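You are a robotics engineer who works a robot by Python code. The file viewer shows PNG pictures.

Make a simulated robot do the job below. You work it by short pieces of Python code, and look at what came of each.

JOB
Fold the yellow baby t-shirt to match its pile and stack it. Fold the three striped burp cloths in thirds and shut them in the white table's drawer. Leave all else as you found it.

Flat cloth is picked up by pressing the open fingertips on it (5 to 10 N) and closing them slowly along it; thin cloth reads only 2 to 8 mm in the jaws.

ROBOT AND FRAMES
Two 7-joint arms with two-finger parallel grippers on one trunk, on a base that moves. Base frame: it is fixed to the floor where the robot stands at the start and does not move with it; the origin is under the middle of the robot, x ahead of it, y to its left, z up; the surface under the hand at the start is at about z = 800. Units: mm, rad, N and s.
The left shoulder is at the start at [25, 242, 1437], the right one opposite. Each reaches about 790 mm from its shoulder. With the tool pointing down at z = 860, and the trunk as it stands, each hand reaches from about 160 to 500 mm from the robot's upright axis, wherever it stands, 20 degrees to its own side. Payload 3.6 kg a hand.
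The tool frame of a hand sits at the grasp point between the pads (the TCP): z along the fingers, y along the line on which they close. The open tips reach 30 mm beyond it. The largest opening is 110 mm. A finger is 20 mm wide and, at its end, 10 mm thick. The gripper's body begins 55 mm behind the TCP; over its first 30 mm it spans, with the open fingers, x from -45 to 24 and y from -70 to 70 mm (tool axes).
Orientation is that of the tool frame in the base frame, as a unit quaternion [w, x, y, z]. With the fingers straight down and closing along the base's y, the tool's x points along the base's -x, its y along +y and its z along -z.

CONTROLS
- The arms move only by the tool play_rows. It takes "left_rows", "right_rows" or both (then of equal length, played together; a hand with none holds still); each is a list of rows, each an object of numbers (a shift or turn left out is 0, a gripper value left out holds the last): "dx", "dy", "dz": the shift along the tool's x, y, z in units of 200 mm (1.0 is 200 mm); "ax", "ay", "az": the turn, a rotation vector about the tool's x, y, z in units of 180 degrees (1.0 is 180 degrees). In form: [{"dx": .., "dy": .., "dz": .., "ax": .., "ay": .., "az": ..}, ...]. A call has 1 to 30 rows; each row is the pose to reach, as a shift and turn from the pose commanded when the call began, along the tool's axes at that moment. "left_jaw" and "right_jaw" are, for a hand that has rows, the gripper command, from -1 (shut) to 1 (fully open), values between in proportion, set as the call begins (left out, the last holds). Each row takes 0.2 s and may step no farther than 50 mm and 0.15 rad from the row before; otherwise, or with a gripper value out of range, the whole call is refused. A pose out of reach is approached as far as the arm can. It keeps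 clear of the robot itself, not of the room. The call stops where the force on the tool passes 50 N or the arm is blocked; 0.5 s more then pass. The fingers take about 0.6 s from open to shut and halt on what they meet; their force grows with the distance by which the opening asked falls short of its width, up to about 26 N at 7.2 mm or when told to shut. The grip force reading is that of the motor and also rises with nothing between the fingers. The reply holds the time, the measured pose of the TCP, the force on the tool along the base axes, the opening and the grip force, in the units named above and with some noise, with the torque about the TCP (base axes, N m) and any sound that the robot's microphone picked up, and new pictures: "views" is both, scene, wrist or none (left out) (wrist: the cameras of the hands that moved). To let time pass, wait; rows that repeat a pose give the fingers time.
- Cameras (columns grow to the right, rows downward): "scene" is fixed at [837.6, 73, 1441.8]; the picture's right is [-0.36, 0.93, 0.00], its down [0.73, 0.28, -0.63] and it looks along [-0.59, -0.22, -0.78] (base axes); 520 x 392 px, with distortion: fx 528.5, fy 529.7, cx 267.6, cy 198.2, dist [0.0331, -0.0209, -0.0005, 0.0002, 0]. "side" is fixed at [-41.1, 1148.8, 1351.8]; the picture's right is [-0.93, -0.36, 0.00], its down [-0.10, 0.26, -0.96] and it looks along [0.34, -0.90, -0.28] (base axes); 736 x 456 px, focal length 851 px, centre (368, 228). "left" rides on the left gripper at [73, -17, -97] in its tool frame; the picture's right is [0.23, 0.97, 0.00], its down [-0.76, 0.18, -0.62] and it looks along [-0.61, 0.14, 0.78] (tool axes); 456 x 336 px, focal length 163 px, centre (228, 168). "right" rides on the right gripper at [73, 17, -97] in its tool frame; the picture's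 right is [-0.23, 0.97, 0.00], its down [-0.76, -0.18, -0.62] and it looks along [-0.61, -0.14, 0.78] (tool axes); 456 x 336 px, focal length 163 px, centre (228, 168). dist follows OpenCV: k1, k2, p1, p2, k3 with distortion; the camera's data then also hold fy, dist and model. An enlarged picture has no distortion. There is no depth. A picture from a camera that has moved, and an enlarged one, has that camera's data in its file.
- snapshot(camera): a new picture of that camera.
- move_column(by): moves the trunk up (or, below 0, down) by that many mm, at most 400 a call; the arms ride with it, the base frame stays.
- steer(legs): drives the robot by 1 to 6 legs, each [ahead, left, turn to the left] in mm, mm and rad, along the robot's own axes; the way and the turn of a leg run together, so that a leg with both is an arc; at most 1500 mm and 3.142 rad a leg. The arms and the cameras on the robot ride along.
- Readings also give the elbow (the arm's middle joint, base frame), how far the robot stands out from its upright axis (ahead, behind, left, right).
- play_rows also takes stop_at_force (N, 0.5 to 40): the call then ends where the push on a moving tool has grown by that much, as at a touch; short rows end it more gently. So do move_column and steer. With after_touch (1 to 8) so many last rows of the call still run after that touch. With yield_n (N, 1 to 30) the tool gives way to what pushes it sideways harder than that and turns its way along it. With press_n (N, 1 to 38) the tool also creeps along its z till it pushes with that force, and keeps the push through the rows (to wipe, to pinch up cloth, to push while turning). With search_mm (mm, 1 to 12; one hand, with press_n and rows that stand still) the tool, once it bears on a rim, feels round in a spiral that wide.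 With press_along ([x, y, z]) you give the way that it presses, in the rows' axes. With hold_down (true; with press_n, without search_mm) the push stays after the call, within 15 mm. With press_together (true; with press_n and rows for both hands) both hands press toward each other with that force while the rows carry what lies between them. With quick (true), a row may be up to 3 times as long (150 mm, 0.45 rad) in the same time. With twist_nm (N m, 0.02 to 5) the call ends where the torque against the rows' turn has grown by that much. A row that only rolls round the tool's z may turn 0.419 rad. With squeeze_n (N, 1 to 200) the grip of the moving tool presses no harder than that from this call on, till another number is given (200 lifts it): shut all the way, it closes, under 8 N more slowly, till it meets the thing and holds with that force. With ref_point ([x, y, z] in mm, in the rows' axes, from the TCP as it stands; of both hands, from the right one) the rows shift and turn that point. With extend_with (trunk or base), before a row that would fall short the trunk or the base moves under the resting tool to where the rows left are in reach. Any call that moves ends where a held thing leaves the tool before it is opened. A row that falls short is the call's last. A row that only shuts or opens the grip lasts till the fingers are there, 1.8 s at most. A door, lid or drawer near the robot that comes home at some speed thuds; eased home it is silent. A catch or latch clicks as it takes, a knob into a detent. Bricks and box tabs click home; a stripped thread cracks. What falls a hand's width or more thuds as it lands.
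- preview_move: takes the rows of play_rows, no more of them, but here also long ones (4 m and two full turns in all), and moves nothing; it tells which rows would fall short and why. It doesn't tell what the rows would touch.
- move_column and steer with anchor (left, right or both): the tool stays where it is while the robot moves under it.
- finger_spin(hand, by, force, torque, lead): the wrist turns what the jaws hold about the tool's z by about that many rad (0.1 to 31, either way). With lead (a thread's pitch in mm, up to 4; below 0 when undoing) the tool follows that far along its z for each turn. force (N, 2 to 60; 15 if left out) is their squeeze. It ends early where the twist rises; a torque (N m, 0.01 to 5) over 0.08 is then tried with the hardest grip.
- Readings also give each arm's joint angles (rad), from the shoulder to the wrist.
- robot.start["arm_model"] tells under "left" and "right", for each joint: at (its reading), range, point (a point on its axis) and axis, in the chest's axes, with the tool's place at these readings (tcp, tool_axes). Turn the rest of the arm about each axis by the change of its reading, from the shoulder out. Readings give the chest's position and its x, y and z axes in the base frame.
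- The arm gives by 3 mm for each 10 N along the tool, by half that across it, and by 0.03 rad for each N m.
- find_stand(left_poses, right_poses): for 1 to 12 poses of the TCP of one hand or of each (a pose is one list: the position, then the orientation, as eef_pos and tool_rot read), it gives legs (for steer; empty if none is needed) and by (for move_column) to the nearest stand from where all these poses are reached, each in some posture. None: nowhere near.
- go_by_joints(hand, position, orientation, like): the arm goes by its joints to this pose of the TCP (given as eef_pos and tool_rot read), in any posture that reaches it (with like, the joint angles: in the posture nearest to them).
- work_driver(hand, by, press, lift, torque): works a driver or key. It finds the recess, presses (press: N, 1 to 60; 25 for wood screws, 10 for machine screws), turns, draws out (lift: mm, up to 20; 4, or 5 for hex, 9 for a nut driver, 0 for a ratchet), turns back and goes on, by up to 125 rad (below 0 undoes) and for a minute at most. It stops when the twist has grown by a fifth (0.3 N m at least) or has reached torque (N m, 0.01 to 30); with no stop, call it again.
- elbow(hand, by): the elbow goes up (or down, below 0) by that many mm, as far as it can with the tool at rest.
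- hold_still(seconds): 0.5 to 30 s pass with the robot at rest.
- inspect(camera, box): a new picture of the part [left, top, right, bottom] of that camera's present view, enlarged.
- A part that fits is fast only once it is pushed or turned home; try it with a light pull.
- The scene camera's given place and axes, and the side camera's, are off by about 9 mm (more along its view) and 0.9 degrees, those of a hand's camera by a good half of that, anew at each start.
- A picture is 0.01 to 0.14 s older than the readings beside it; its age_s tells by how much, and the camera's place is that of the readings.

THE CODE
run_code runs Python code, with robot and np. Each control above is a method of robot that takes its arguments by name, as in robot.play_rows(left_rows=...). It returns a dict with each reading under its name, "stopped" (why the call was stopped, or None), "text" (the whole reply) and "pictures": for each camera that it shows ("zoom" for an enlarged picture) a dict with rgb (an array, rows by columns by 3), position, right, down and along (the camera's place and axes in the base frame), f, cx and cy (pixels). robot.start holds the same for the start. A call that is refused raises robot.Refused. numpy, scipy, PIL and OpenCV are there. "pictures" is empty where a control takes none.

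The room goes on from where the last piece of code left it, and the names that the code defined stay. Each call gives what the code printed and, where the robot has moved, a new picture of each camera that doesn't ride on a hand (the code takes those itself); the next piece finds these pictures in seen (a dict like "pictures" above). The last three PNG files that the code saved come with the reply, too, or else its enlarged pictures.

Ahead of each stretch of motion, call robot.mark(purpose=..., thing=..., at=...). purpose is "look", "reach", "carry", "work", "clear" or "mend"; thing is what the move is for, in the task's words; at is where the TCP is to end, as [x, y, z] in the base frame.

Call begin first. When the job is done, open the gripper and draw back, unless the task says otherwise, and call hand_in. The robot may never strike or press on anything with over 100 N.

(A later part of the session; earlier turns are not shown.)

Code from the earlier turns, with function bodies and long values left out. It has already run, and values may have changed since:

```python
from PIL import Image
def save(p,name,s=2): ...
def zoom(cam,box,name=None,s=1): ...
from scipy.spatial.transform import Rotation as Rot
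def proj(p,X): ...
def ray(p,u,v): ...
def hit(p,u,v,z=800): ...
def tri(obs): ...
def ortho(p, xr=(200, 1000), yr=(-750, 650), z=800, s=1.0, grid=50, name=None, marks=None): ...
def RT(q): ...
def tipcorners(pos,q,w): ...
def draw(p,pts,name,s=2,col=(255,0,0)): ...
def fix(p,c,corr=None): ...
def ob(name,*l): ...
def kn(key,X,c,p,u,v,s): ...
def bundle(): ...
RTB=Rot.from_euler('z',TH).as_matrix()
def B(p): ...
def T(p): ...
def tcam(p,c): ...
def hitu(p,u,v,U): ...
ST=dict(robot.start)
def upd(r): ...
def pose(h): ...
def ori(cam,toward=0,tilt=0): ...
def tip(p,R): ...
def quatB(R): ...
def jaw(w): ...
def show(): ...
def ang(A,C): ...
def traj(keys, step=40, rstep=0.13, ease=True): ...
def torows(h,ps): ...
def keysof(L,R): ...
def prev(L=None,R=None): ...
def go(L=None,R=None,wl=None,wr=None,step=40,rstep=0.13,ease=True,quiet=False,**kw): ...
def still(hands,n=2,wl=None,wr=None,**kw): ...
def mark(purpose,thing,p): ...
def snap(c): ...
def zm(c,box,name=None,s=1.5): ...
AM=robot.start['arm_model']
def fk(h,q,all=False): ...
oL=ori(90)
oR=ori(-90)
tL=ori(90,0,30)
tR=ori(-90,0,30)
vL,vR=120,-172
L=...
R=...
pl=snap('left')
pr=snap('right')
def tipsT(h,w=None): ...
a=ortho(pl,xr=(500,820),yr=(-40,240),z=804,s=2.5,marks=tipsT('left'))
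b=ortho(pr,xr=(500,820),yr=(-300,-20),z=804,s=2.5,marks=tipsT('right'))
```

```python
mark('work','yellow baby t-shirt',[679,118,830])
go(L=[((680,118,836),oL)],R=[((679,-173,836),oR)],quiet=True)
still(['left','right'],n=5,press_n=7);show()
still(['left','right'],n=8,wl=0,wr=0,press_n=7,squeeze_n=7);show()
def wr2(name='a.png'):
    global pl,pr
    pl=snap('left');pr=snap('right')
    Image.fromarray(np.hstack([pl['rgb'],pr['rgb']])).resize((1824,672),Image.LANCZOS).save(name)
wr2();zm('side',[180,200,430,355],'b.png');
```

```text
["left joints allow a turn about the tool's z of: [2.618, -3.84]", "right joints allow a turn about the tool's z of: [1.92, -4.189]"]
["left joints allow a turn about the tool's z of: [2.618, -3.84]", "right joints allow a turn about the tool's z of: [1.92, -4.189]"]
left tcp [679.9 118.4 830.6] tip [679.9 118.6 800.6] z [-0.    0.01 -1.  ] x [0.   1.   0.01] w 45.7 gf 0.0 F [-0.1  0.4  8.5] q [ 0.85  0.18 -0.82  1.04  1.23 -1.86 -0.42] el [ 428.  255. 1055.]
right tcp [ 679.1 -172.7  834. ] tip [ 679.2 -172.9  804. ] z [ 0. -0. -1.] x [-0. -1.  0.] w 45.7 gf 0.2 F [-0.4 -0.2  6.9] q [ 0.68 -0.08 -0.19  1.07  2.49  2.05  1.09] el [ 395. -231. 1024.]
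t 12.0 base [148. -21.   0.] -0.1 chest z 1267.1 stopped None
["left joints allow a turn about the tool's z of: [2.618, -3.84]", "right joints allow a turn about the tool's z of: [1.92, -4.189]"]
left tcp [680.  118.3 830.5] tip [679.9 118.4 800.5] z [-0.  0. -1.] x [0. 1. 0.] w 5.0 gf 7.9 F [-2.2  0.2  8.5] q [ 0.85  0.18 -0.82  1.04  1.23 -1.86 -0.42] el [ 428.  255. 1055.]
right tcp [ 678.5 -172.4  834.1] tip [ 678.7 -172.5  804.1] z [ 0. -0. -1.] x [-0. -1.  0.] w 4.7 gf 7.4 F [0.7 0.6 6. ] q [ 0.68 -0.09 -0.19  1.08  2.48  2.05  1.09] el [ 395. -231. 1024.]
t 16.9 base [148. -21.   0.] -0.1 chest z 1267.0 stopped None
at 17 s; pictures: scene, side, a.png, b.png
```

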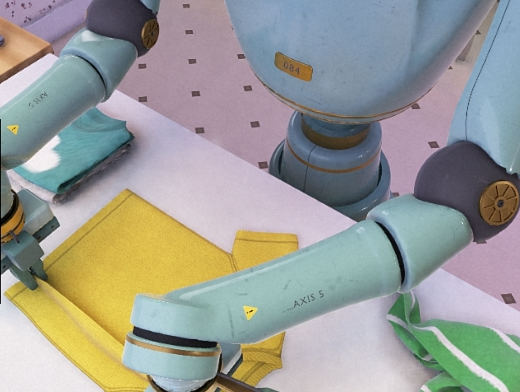

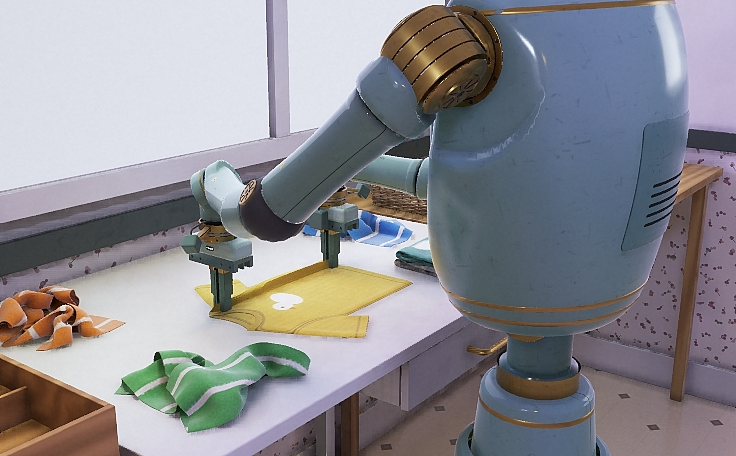

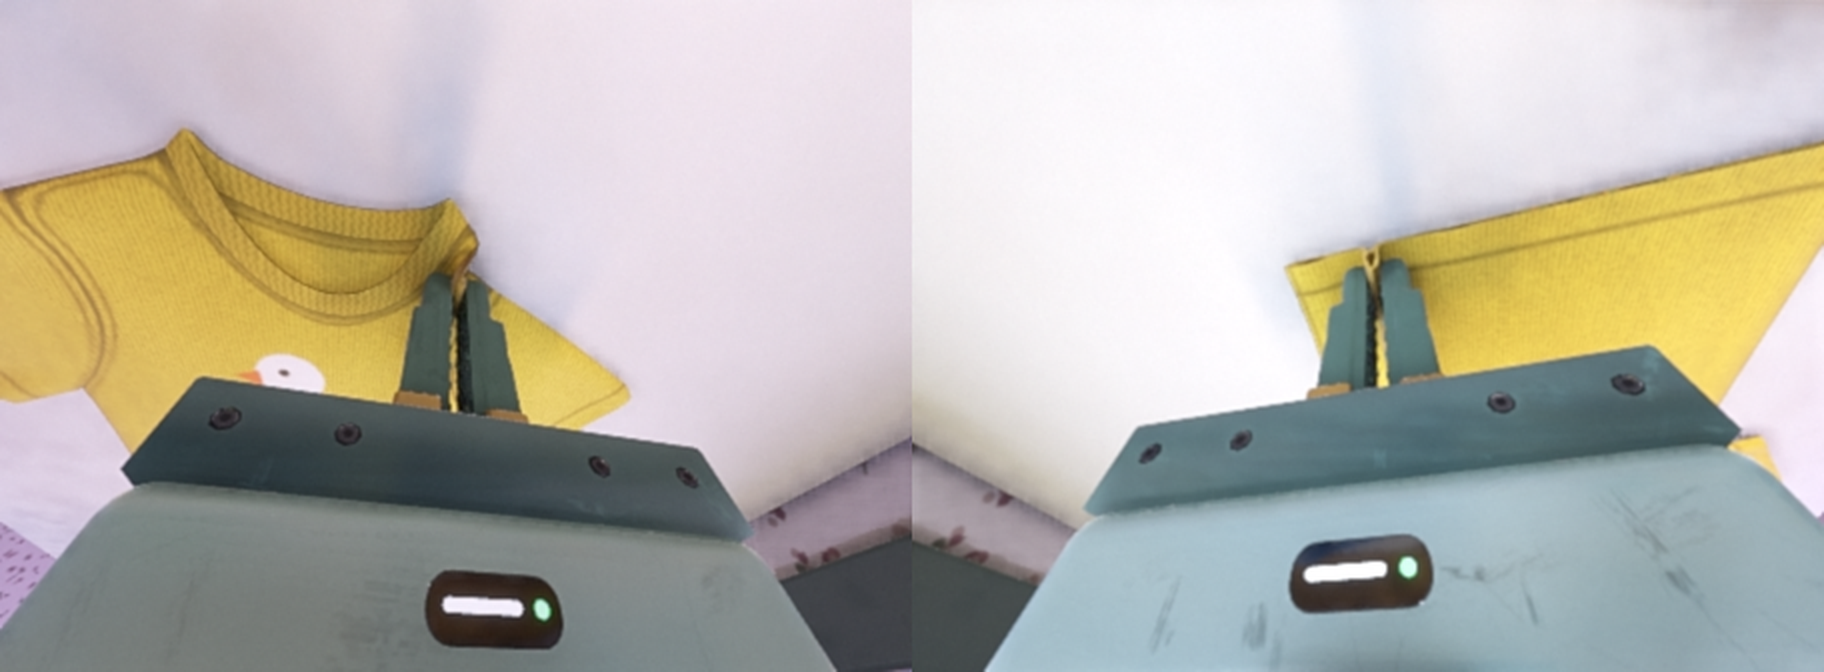

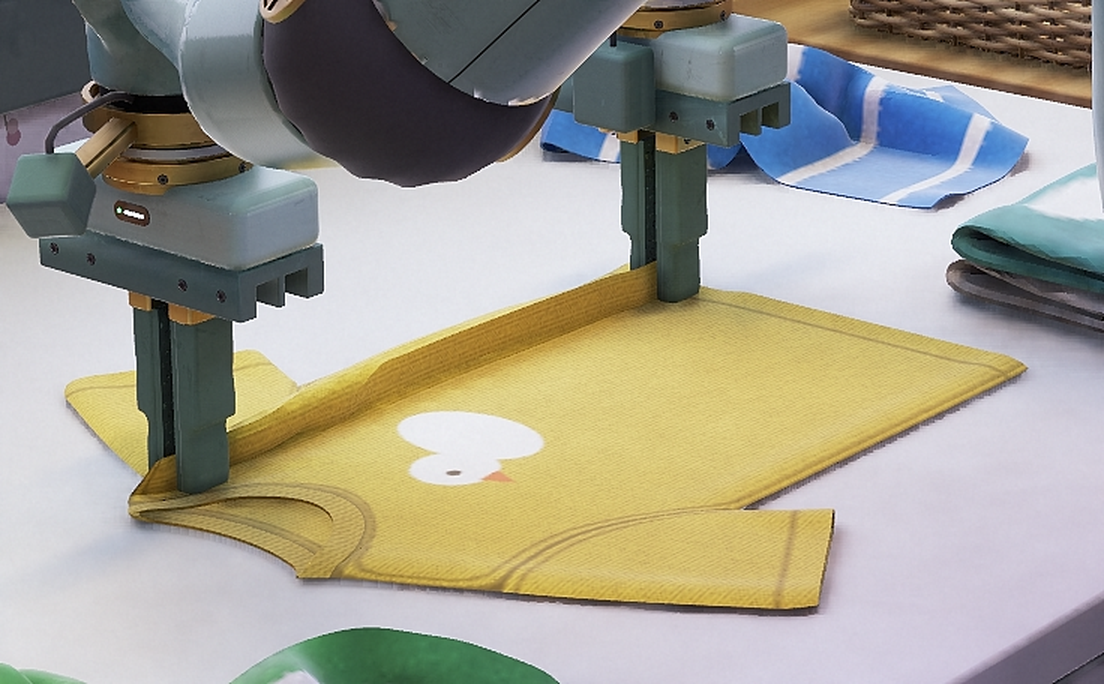

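```python
show()
vL,vR=119.5,-173.5
def both(seq,vl,vr):
    L=[tip((u,vl,z),ori(90,0,t)) for u,z,t in seq];R=[tip((u,vr,z+2),ori(-90,0,t)) for u,z,t in seq]
    return L,R
mark('work','yellow baby t-shirt',[745,vL,1125])
L,R=both([(682,840,0),(700,960,12),(755,1100,28)],vL,vR)
go(L,R,wl=0,wr=0,step=28,squeeze_n=200)
wr2();zm('side',[130,60,450,350],'b.png');
```

```text
left tcp [680.  118.3 830.5] tip [679.9 118.4 800.5] z [-0.  0. -1.] x [0. 1. 0.] w 5.0 gf 7.9 F [-2.2  0.2  8.5] q [ 0.85  0.18 -0.82  1.04  1.23 -1.86 -0.42] el [ 428.  255. 1055.]
right tcp [ 678.5 -172.4  834.1] tip [ 678.7 -172.5  804.1] z [ 0. -0. -1.] x [-0. -1.  0.] w 4.7 gf 7.4 F [0.7 0.6 6. ] q [ 0.68 -0.09 -0.19  1.08  2.48  2.05  1.09] el [ 395. -231. 1024.]
t 16.9 base [148. -21.   0.] -0.1 chest z 1267.0 stopped None
["left joints allow a turn about the tool's z of: [2.967, -3.665]", "right joints allow a turn about the tool's z of: [2.443, -4.363]"]
left tcp [ 740.7  119.3 1123.5] tip [ 754.8  119.3 1097. ] z [ 0.47  0.   -0.88] x [0. 1. 0.] w 4.0 gf 25.8 F [ 0.3 -0.8 -0.2] q [ 1.15  0.29 -0.71  1.58  1.46 -2.33 -0.  ] el [ 477.  291. 1138.]
right tcp [ 741.7 -174.8 1125.2] tip [ 755.8 -174.7 1098.7] z [ 0.47  0.   -0.88] x [-0. -1. -0.] w 4.0 gf 25.8 F [-0.5  1.  -0.3] q [ 1.01  0.08 -0.38  1.58  2.36  2.56  0.95] el [ 463. -279. 1099.]
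t 19.8 base [148. -21.   0.] -0.1 chest z 1266.7 stopped None
at 21 s; pictures: scene, side, a.png, b.png
```

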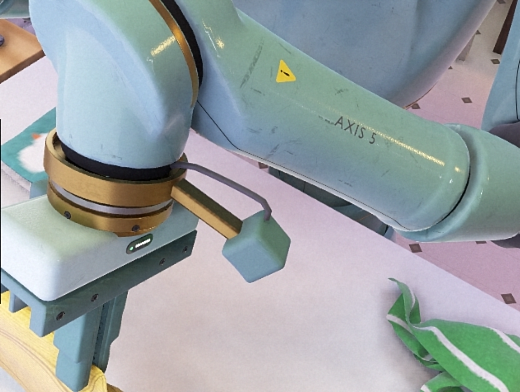

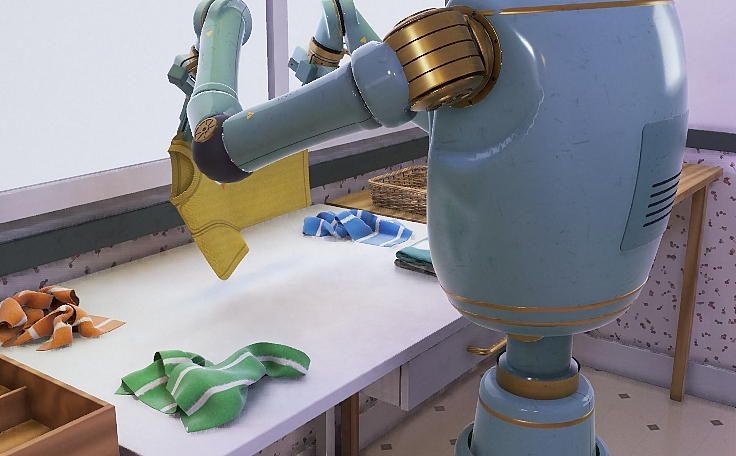

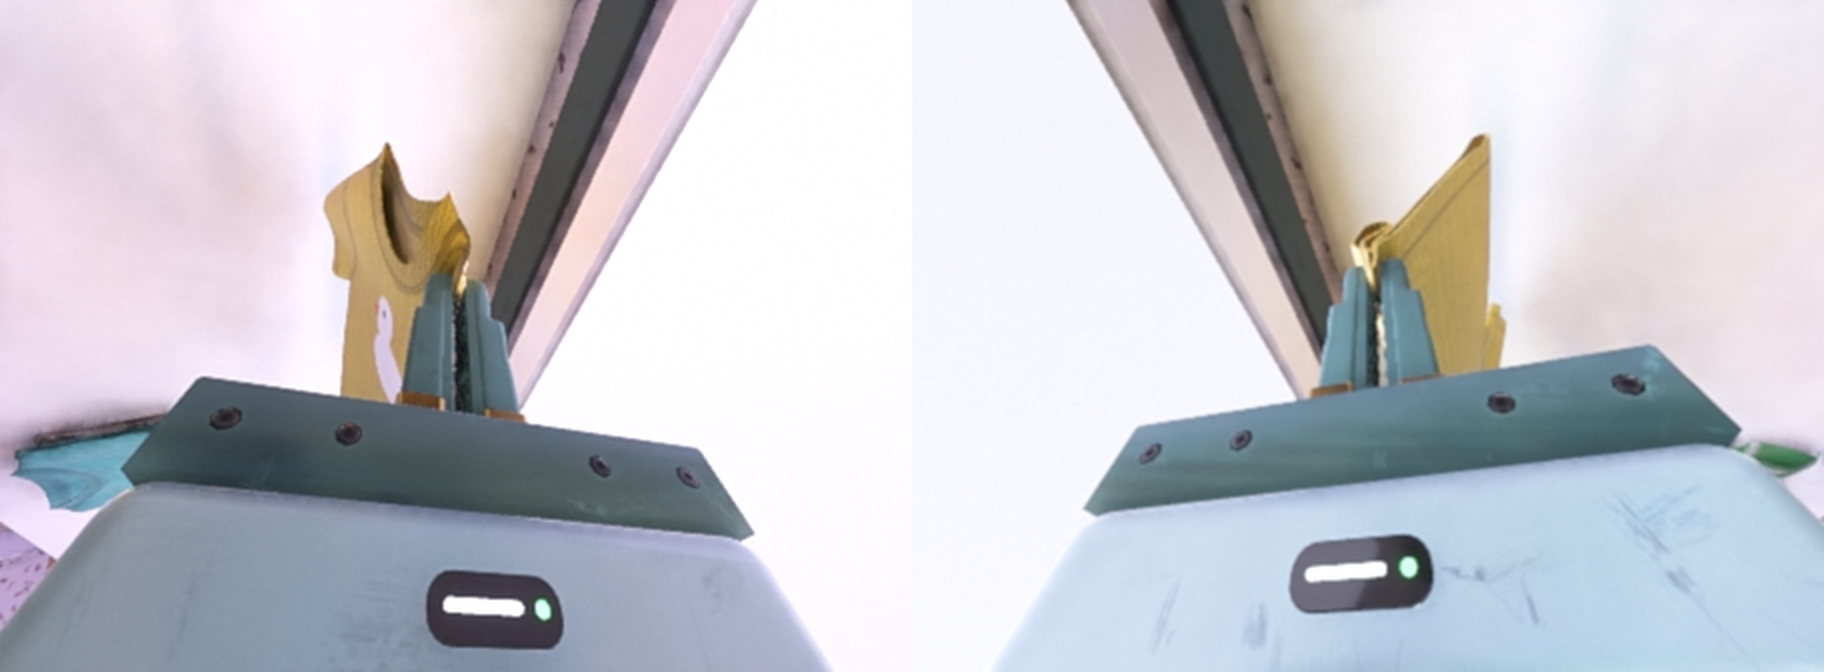

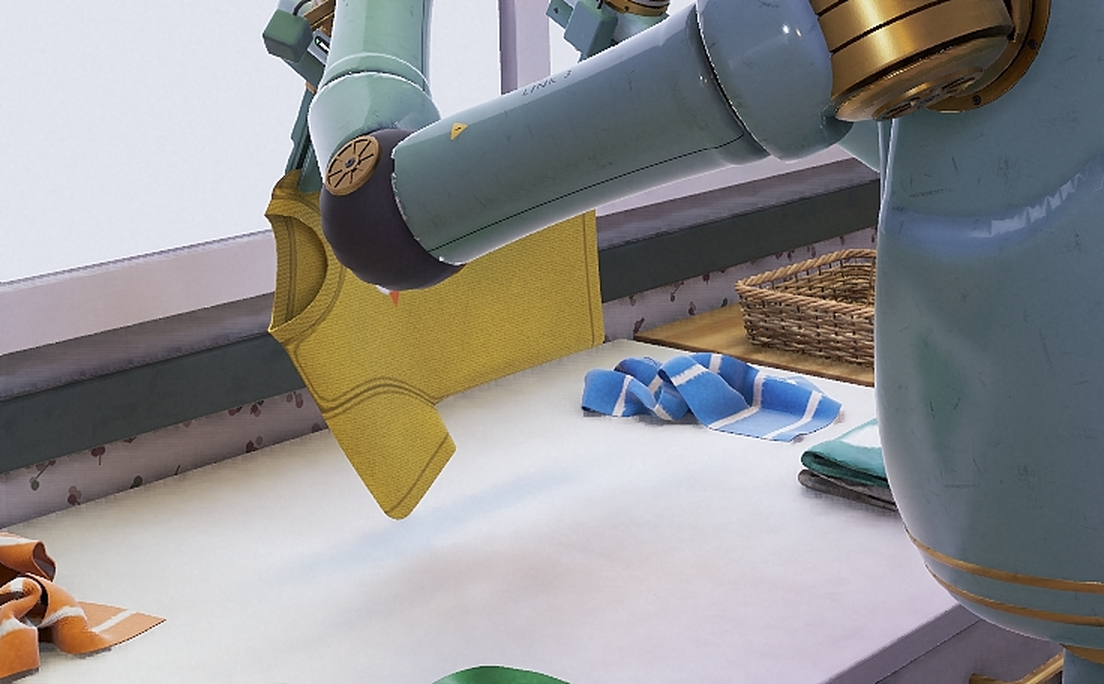

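```python
blue0=zm('side',[290,190,425,260]); 
mark('work','yellow baby t-shirt',[463,vL,841])
vL,vR=119,-173
L,R=both([(722,1058,29),(650,992,30),(545,880,30),(495,828,30),(476,812,30)],vL,vR)
go(L,R,step=24)
wr2();zm('side',[160,180,450,360],'b.png');
```

```text
["left joints allow a turn about the tool's z of: [4.363, -2.793]", "right joints allow a turn about the tool's z of: [0.349, -6.283]"]
left tcp [460.6 118.1 837.7] tip [475.5 118.  811.6] z [ 0.5  -0.   -0.87] x [-0.  1. -0.] w 4.0 gf 26.1 F [ 0.6 -0.3  0.4] q [ 0.27  0.65 -1.15  2.19  0.49 -1.78  0.23] el [ 261.  388. 1008.]
right tcp [ 460.6 -174.4  840. ] tip [ 475.6 -174.3  814. ] z [ 0.5   0.   -0.87] x [ 0. -1. -0.] w 4.0 gf 27.1 F [-0.3  0.3 -0.1] q [-0.32  0.12 -0.4   2.21  2.43  1.57  1.51] el [ 101. -287.  968.]
t 26.7 base [148. -21.   0.] -0.1 chest z 1266.8 stopped None
at 27 s; pictures: scene, side, a.png, b.png
```

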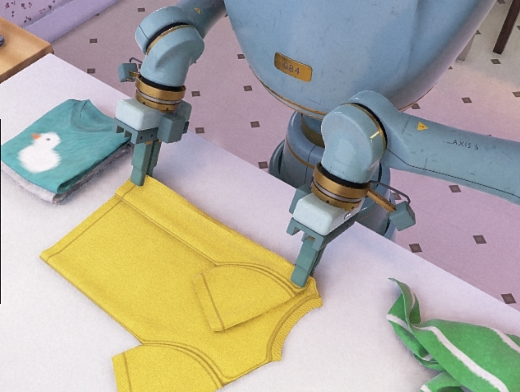

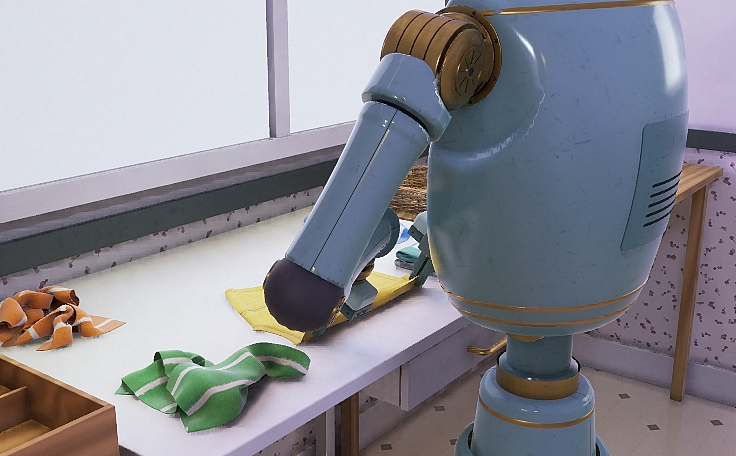

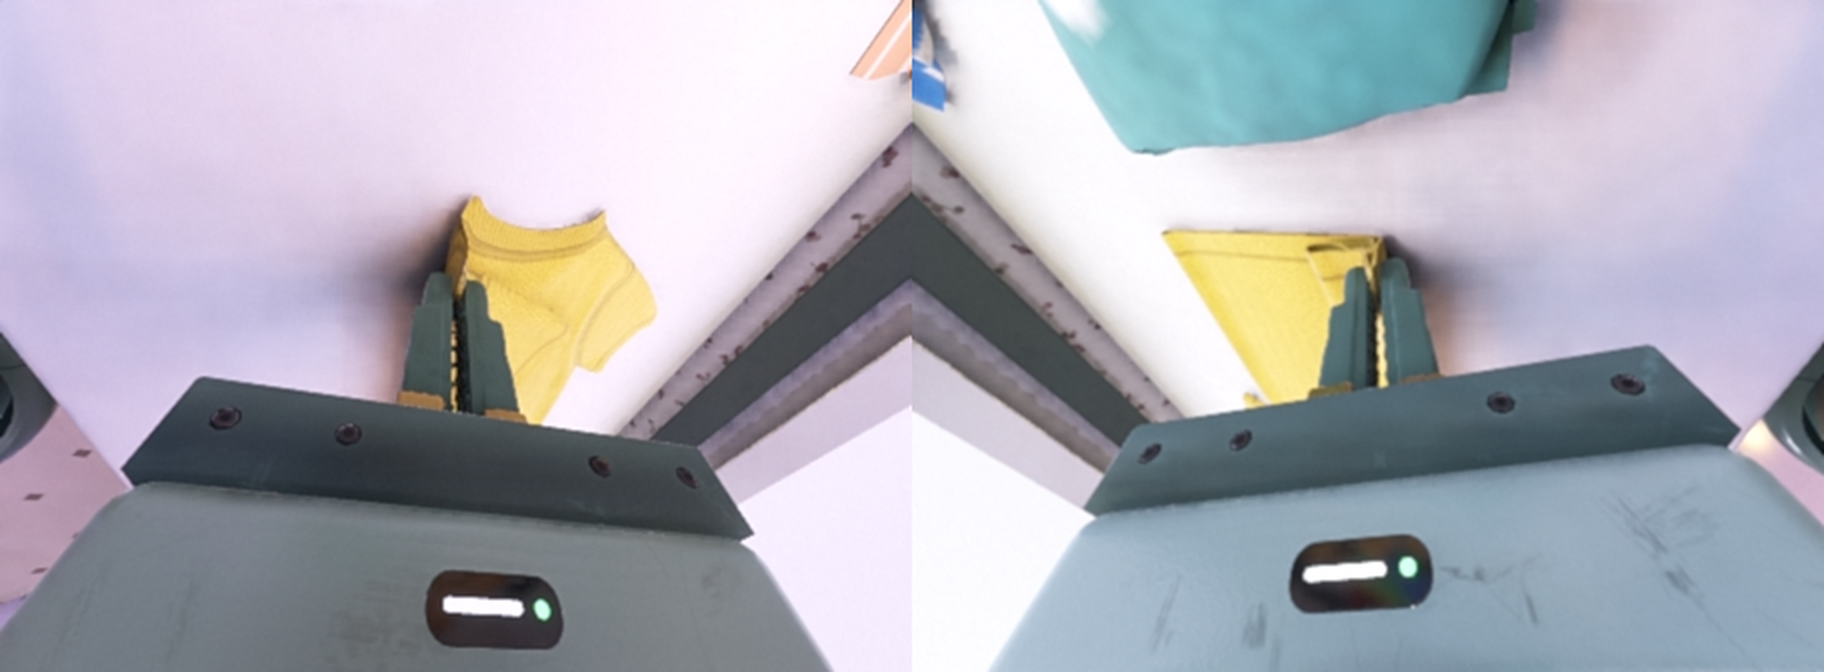

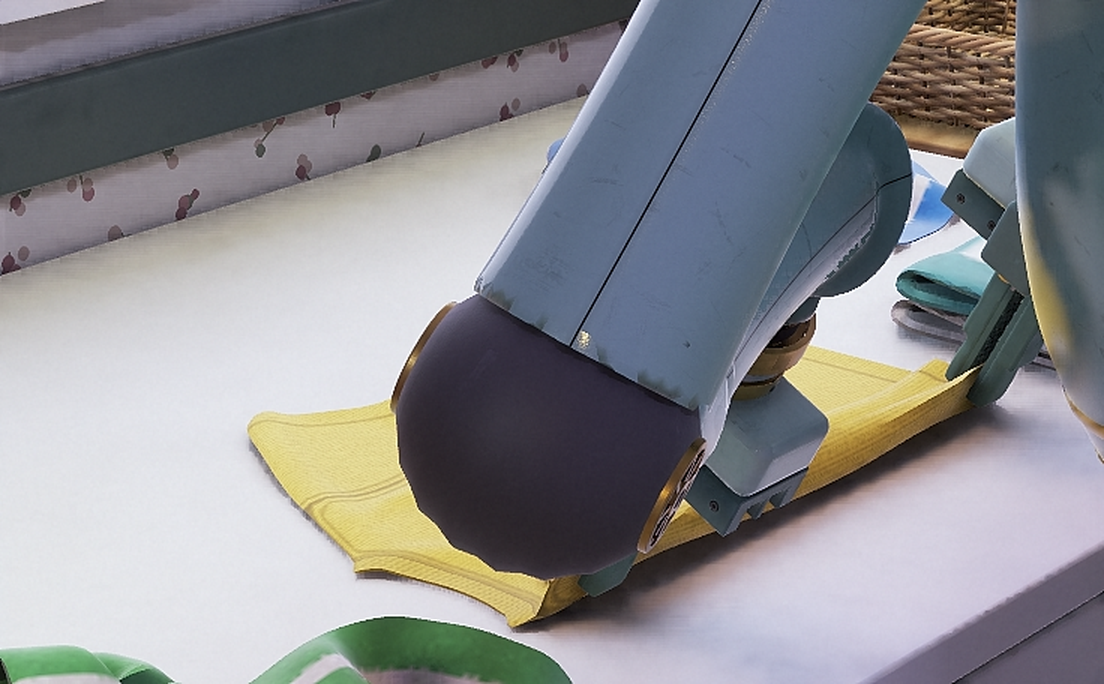

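```python
mark('clear','yellow baby t-shirt',[470,vL,900])
L,R=both([(472,816,30),(464,822,30)],vL,vR)
go(L,R,wl=30,wr=30,step=4,quiet=True)
L,R=both([(452,845,26),(470,885,15)],vL,vR)
go(L,R,step=25)
ps=snap('scene');ortho(ps,xr=(400,780),yr=(-260,240),z=805,s=2.5,name='a.png');wr2('b.png')
zm('scene',[20,150,350,392],'c.png',2.2);
```

```text
["left joints allow a turn about the tool's z of: [4.363, -2.793]", "right joints allow a turn about the tool's z of: [0.349, -6.283]"]
["left joints allow a turn about the tool's z of: [3.665, -2.443]", "right joints allow a turn about the tool's z of: [0.524, -5.061]"]
left tcp [462.2 119.4 913.8] tip [469.9 119.5 884.8] z [ 0.26  0.   -0.97] x [0. 1. 0.] w 29.9 gf 0.0 F [0.1 0.2 0.2] q [ 0.32  0.52 -0.86  2.33  1.25 -2.42  0.39] el [283. 357. 996.]
right tcp [ 462.5 -172.8  915.6] tip [ 470.3 -172.8  886.6] z [ 0.26  0.   -0.97] x [ 0. -1. -0.] w 30.2 gf 0.0 F [-0.4 -0.   0. ] q [ 0.    0.17 -0.46  2.35  2.09  2.57  1.01] el [ 197. -302.  955.]
t 30.2 base [148. -21.   0.] -0.1 chest z 1267.1 stopped None
at 30 s; pictures: scene, side, a.png, b.png, c.png
```

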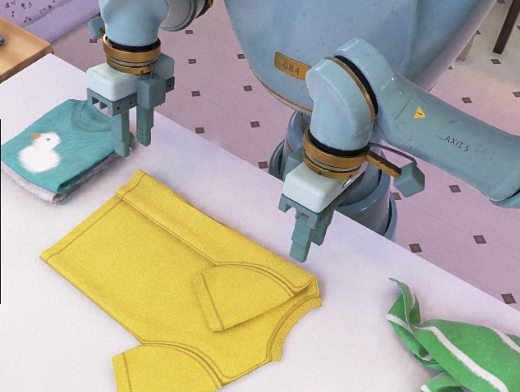

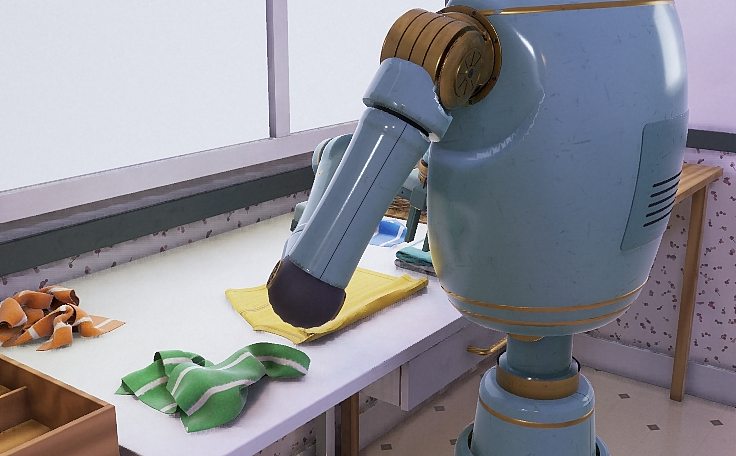

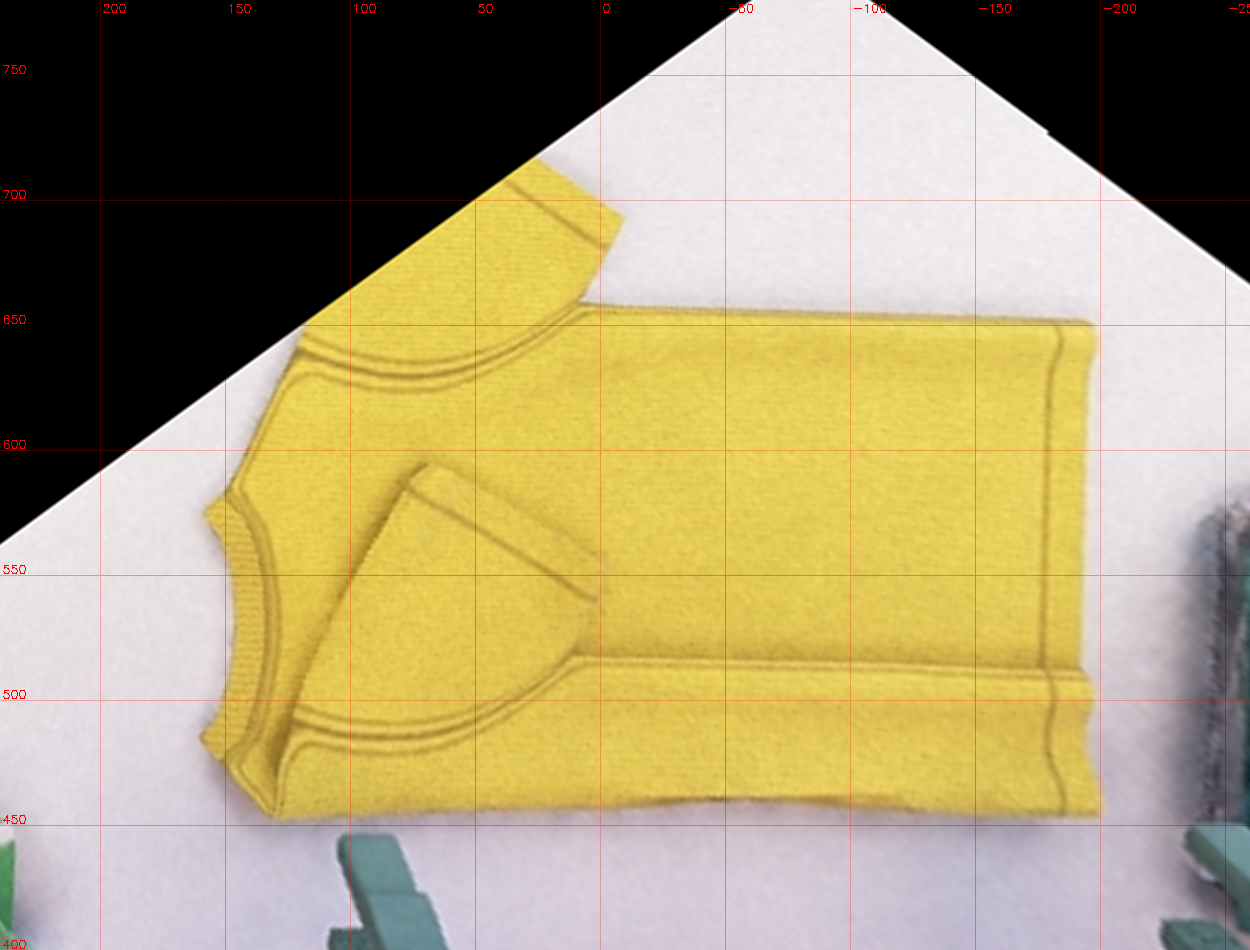

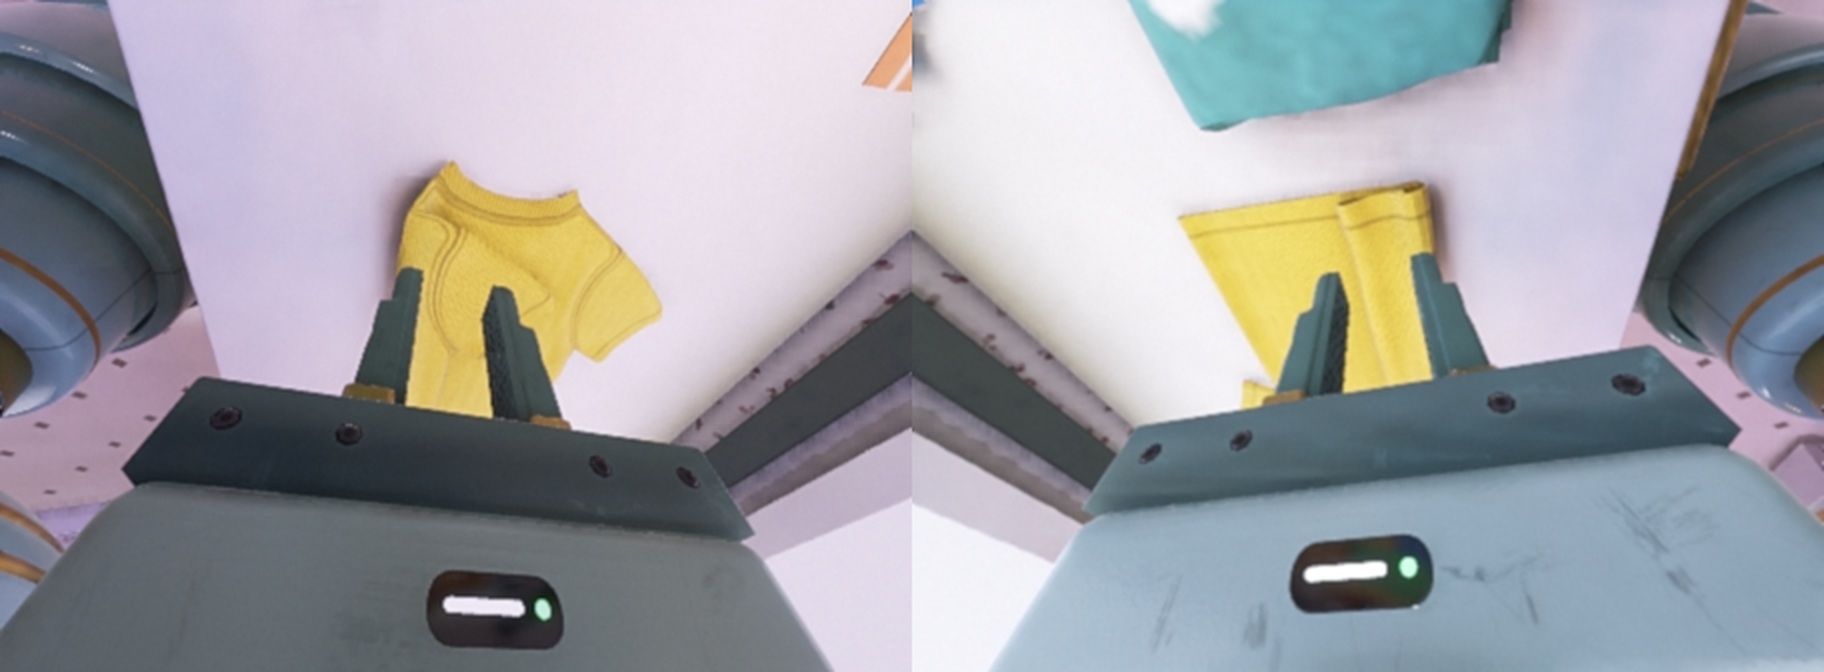

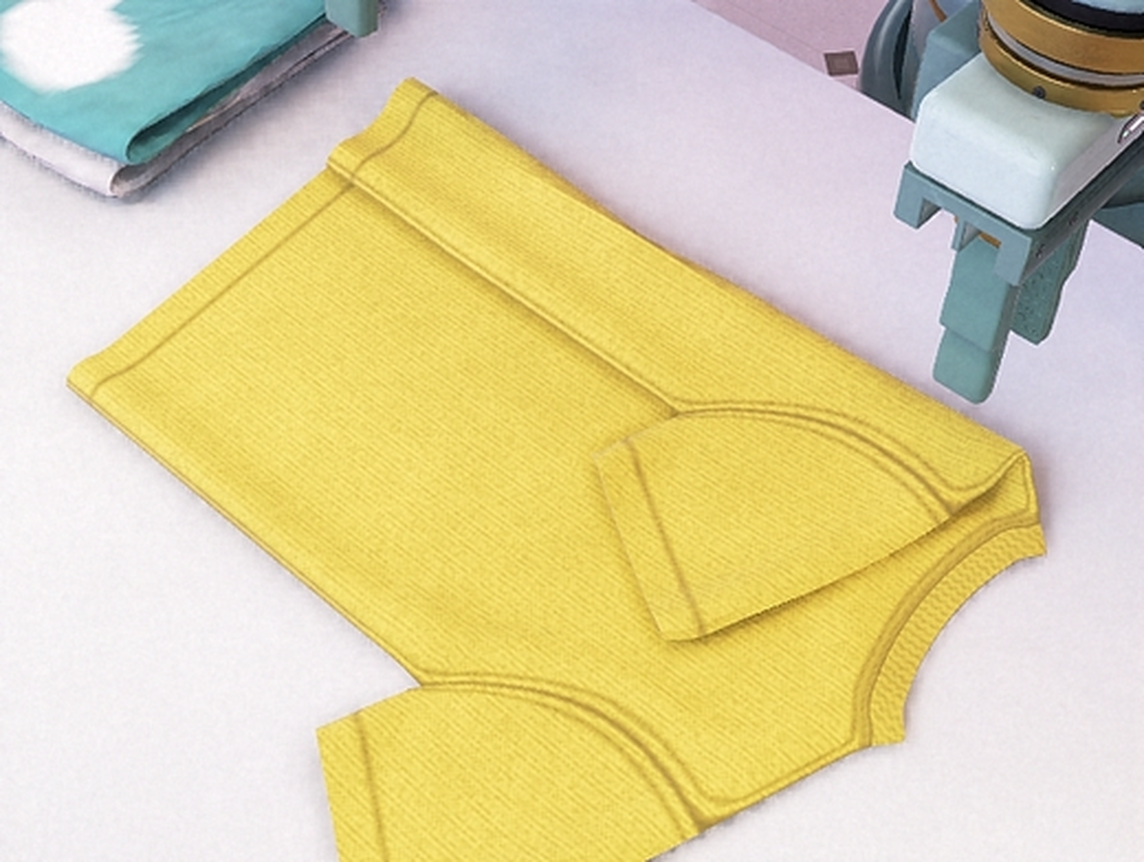

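```python
a=ortho(pl,xr=(420,780),yr=(-60,220),z=805,s=2.5)
b=ortho(pr,xr=(420,780),yr=(-260,20),z=805,s=2.5)
Image.fromarray(np.hstack([a,b])).save('a.png')
z=zm('side',[200,250,320,330],'b.png')
```

```text
at 30 s; pictures: a.png, b.png
```

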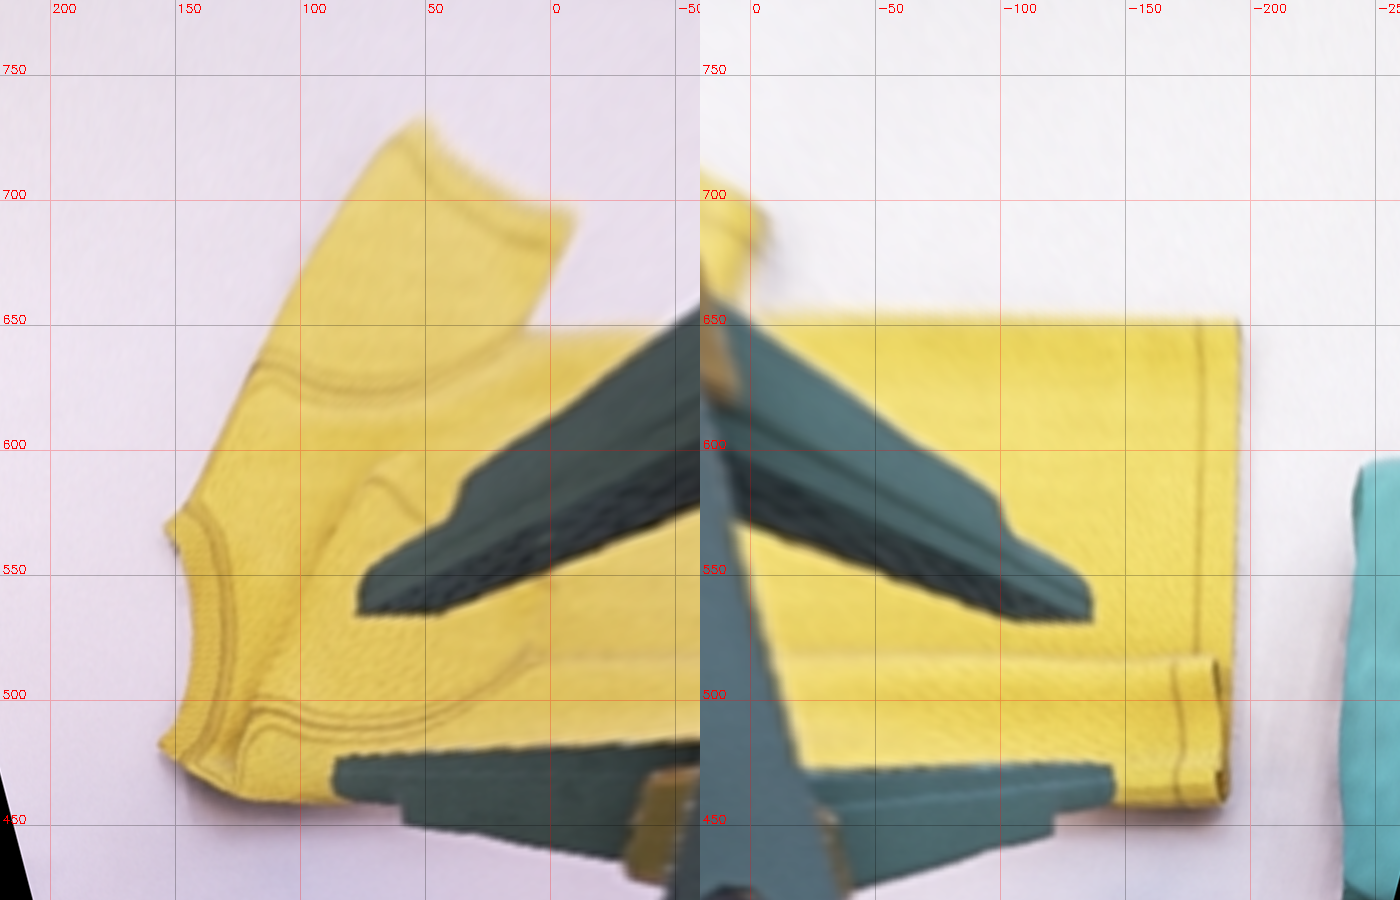

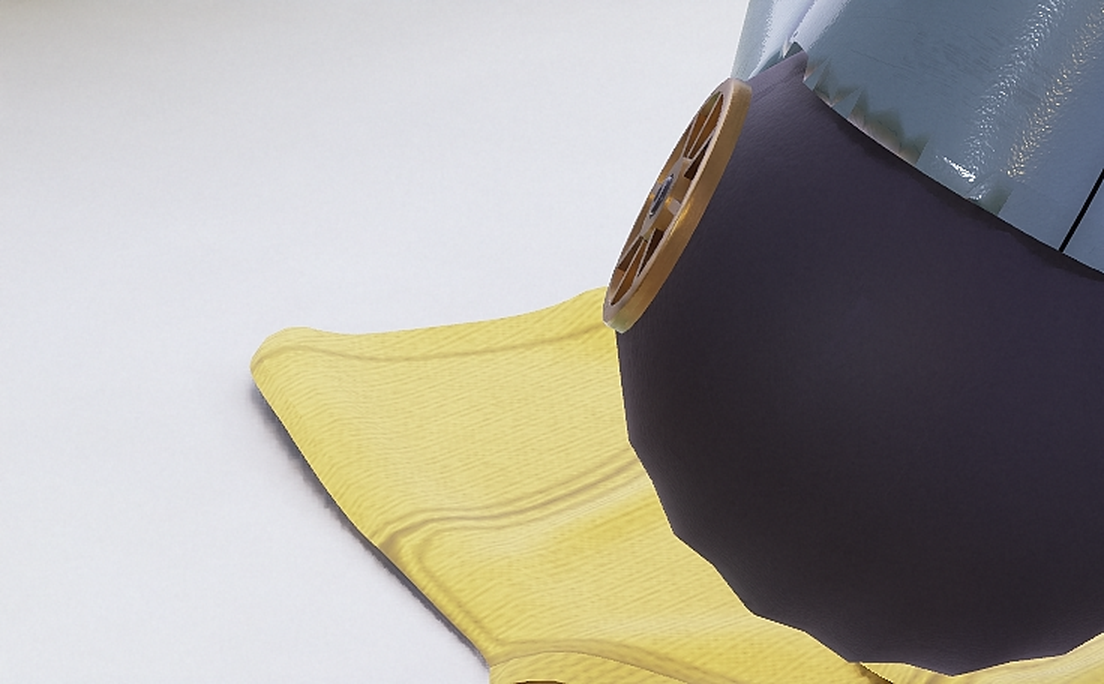

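```python
def TL_(u,v,z,t=0,cam=90,toward=0): return tip((u,v,z),ori(cam,toward,t))
def TR_(u,v,z,t=0,cam=-90,toward=0): return tip((u,v,z+2),ori(cam,toward,t))
L=[TL_(640,70,865,5),TL_(709,54,822)];R=[TR_(590,-177,865,5),TR_(639,-179,822)]
prev(L+[TL_(709,54,800),TL_(625,54,885,15),TL_(540,54,820,30)],R+[TR_(639,-179,800),TR_(625,-179,825,15),TR_(608,-179,813,30)])
mark('reach','yellow baby t-shirt',[709,54,852])
go(L,R,wl=30,wr=30,step=35)
wr2('b.png')
a=ortho(pl,xr=(560,780),yr=(-60,160),z=808,s=3,marks=tipsT('left'))
b=ortho(pr,xr=(560,780),yr=(-260,-40),z=808,s=3,marks=tipsT('right'))
Image.fromarray(np.hstack([a,b])).save('a.png')
```

```text
every row is in reach
["left joints allow a turn about the tool's z of: [2.443, -3.665]", "right joints allow a turn about the tool's z of: [0.873, -4.363]"]
left tcp [709.   53.5 852.4] tip [708.9  53.5 822.4] z [-0. -0. -1.] x [ 0.01  1.   -0.  ] w 29.9 gf 0.1 F [-0.1 -0.   0.2] q [ 1.   -0.04 -0.81  0.74  1.16 -1.8  -0.47] el [ 457.  187. 1090.]
right tcp [ 639.8 -179.6  853. ] tip [ 639.7 -179.6  823. ] z [-0. -0. -1.] x [ 0. -1.  0.] w 30.2 gf 0.1 F [-0.3  0.2  0.2] q [ 0.53 -0.08 -0.17  1.38  2.29  2.32  0.91] el [ 359. -233.  998.]
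t 32.5 base [148. -21.   0.] -0.1 chest z 1266.5 stopped None
at 32 s; pictures: scene, side, b.png, a.png
```

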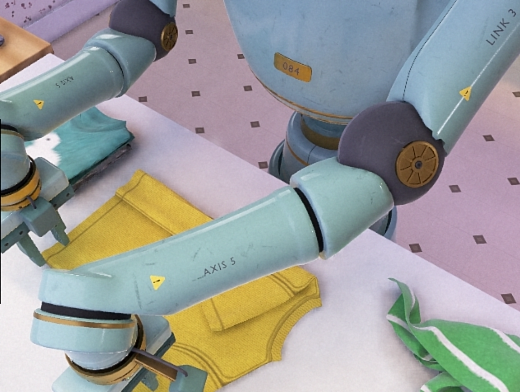

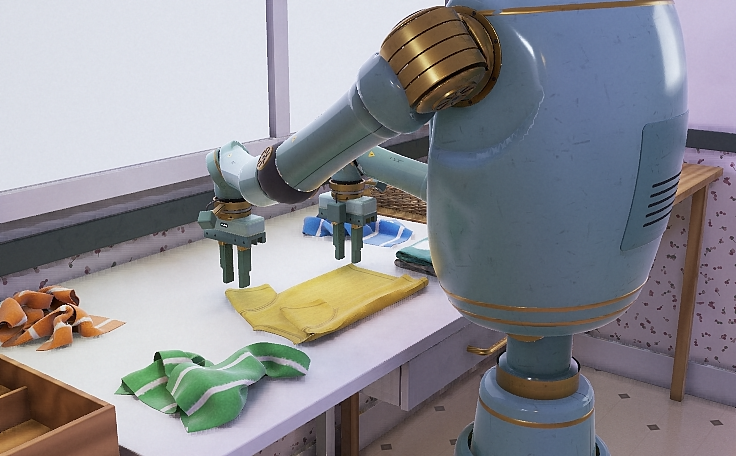

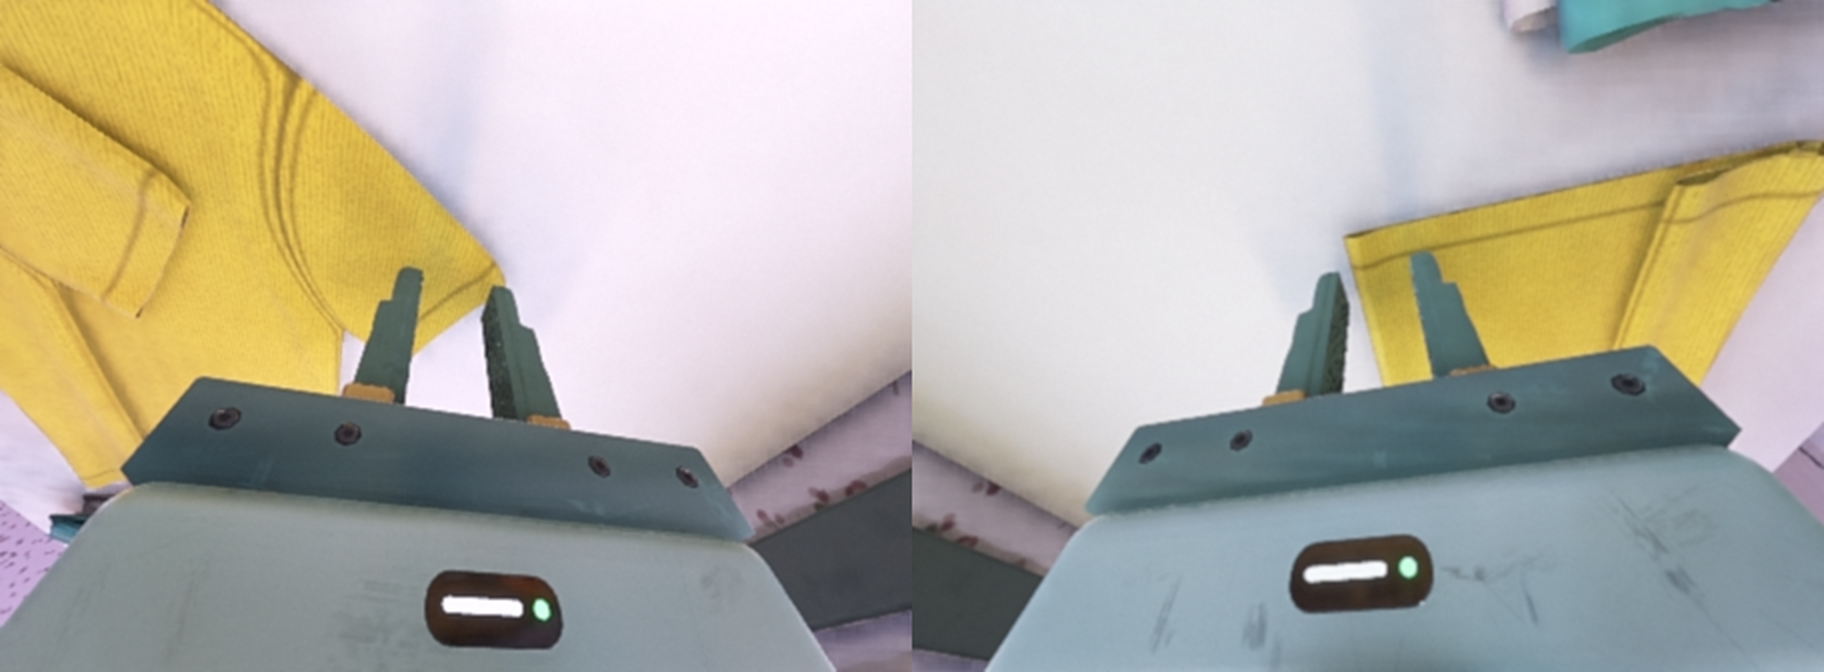

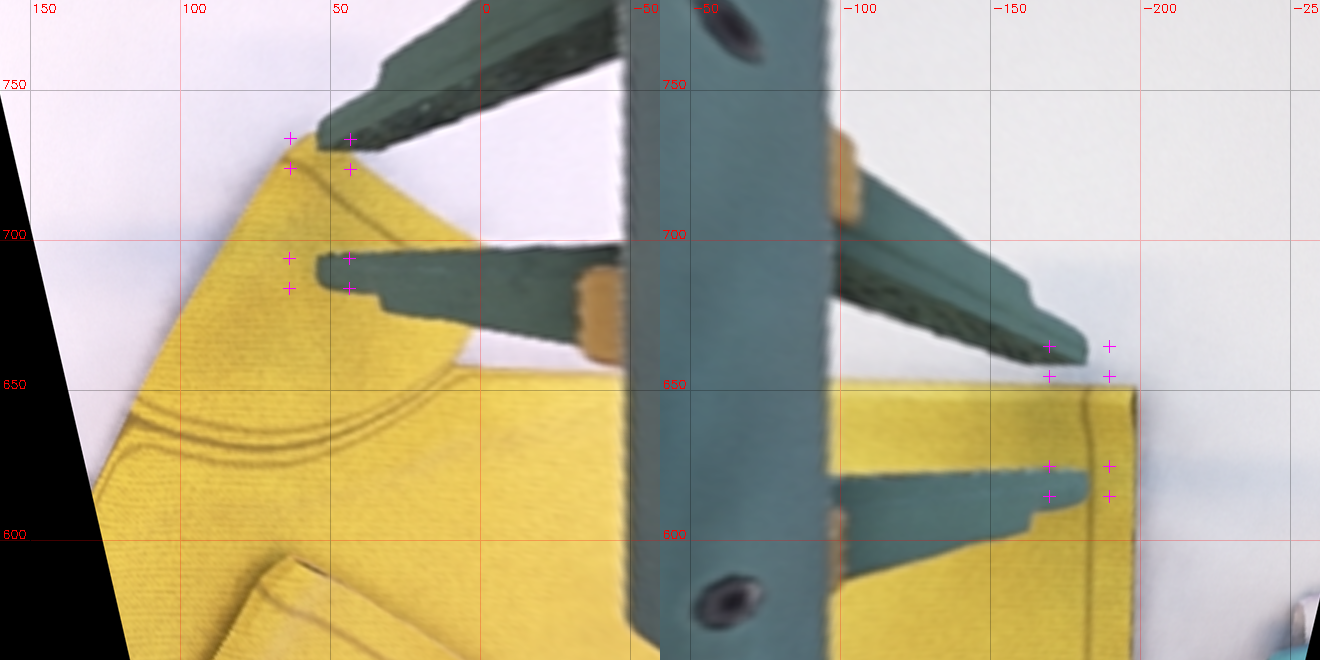

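```python
def pinch(hands,press=6,sq=7,n1=4,n2=5):
    still(hands,n=n1,press_n=press)
    z={h:pose(h)[0][2] for h in hands}
    still(hands,n=n2,wl=0 if 'left' in hands else None,wr=0 if 'right' in hands else None,press_n=press,squeeze_n=sq);show()
mark('work','yellow baby t-shirt',[708,55,830])
go([TL_(708,55,804)],[TR_(640,-181,804)],quiet=True)
pinch(['left','right'])
wr2('b.png');zm('side',[190,220,440,350],'c.png')
ps=snap('scene');ortho(ps,xr=(400,780),yr=(-260,240),z=805,s=2.5,name='a.png');
```

```text
["left joints allow a turn about the tool's z of: [2.443, -3.665]", "right joints allow a turn about the tool's z of: [0.698, -4.363]"]
["left joints allow a turn about the tool's z of: [2.443, -3.665]", "right joints allow a turn about the tool's z of: [0.698, -4.363]"]
["left joints allow a turn about the tool's z of: [2.443, -3.665]", "right joints allow a turn about the tool's z of: [0.698, -4.363]"]
left tcp [708.7  54.1 831. ] tip [709.   54.2 801. ] z [ 0.01  0.   -1.  ] x [-0.  1.  0.] w 2.9 gf 4.5 F [0.4 0.8 5.8] q [ 1.   -0.07 -0.83  0.63  1.1  -1.69 -0.54] el [ 456.  178. 1091.]
right tcp [ 639.3 -180.5  834. ] tip [ 639.3 -180.6  804. ] z [ 0. -0. -1.] x [-0. -1.  0.] w 3.6 gf 10.8 F [0.4 1.1 5.6] q [ 0.52 -0.1  -0.14  1.32  2.34  2.2   0.96] el [ 355. -229.  996.]
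t 38.4 base [148. -21.   0.] -0.1 chest z 1266.9 stopped None
at 38 s; pictures: scene, side, b.png, c.png, a.png
```

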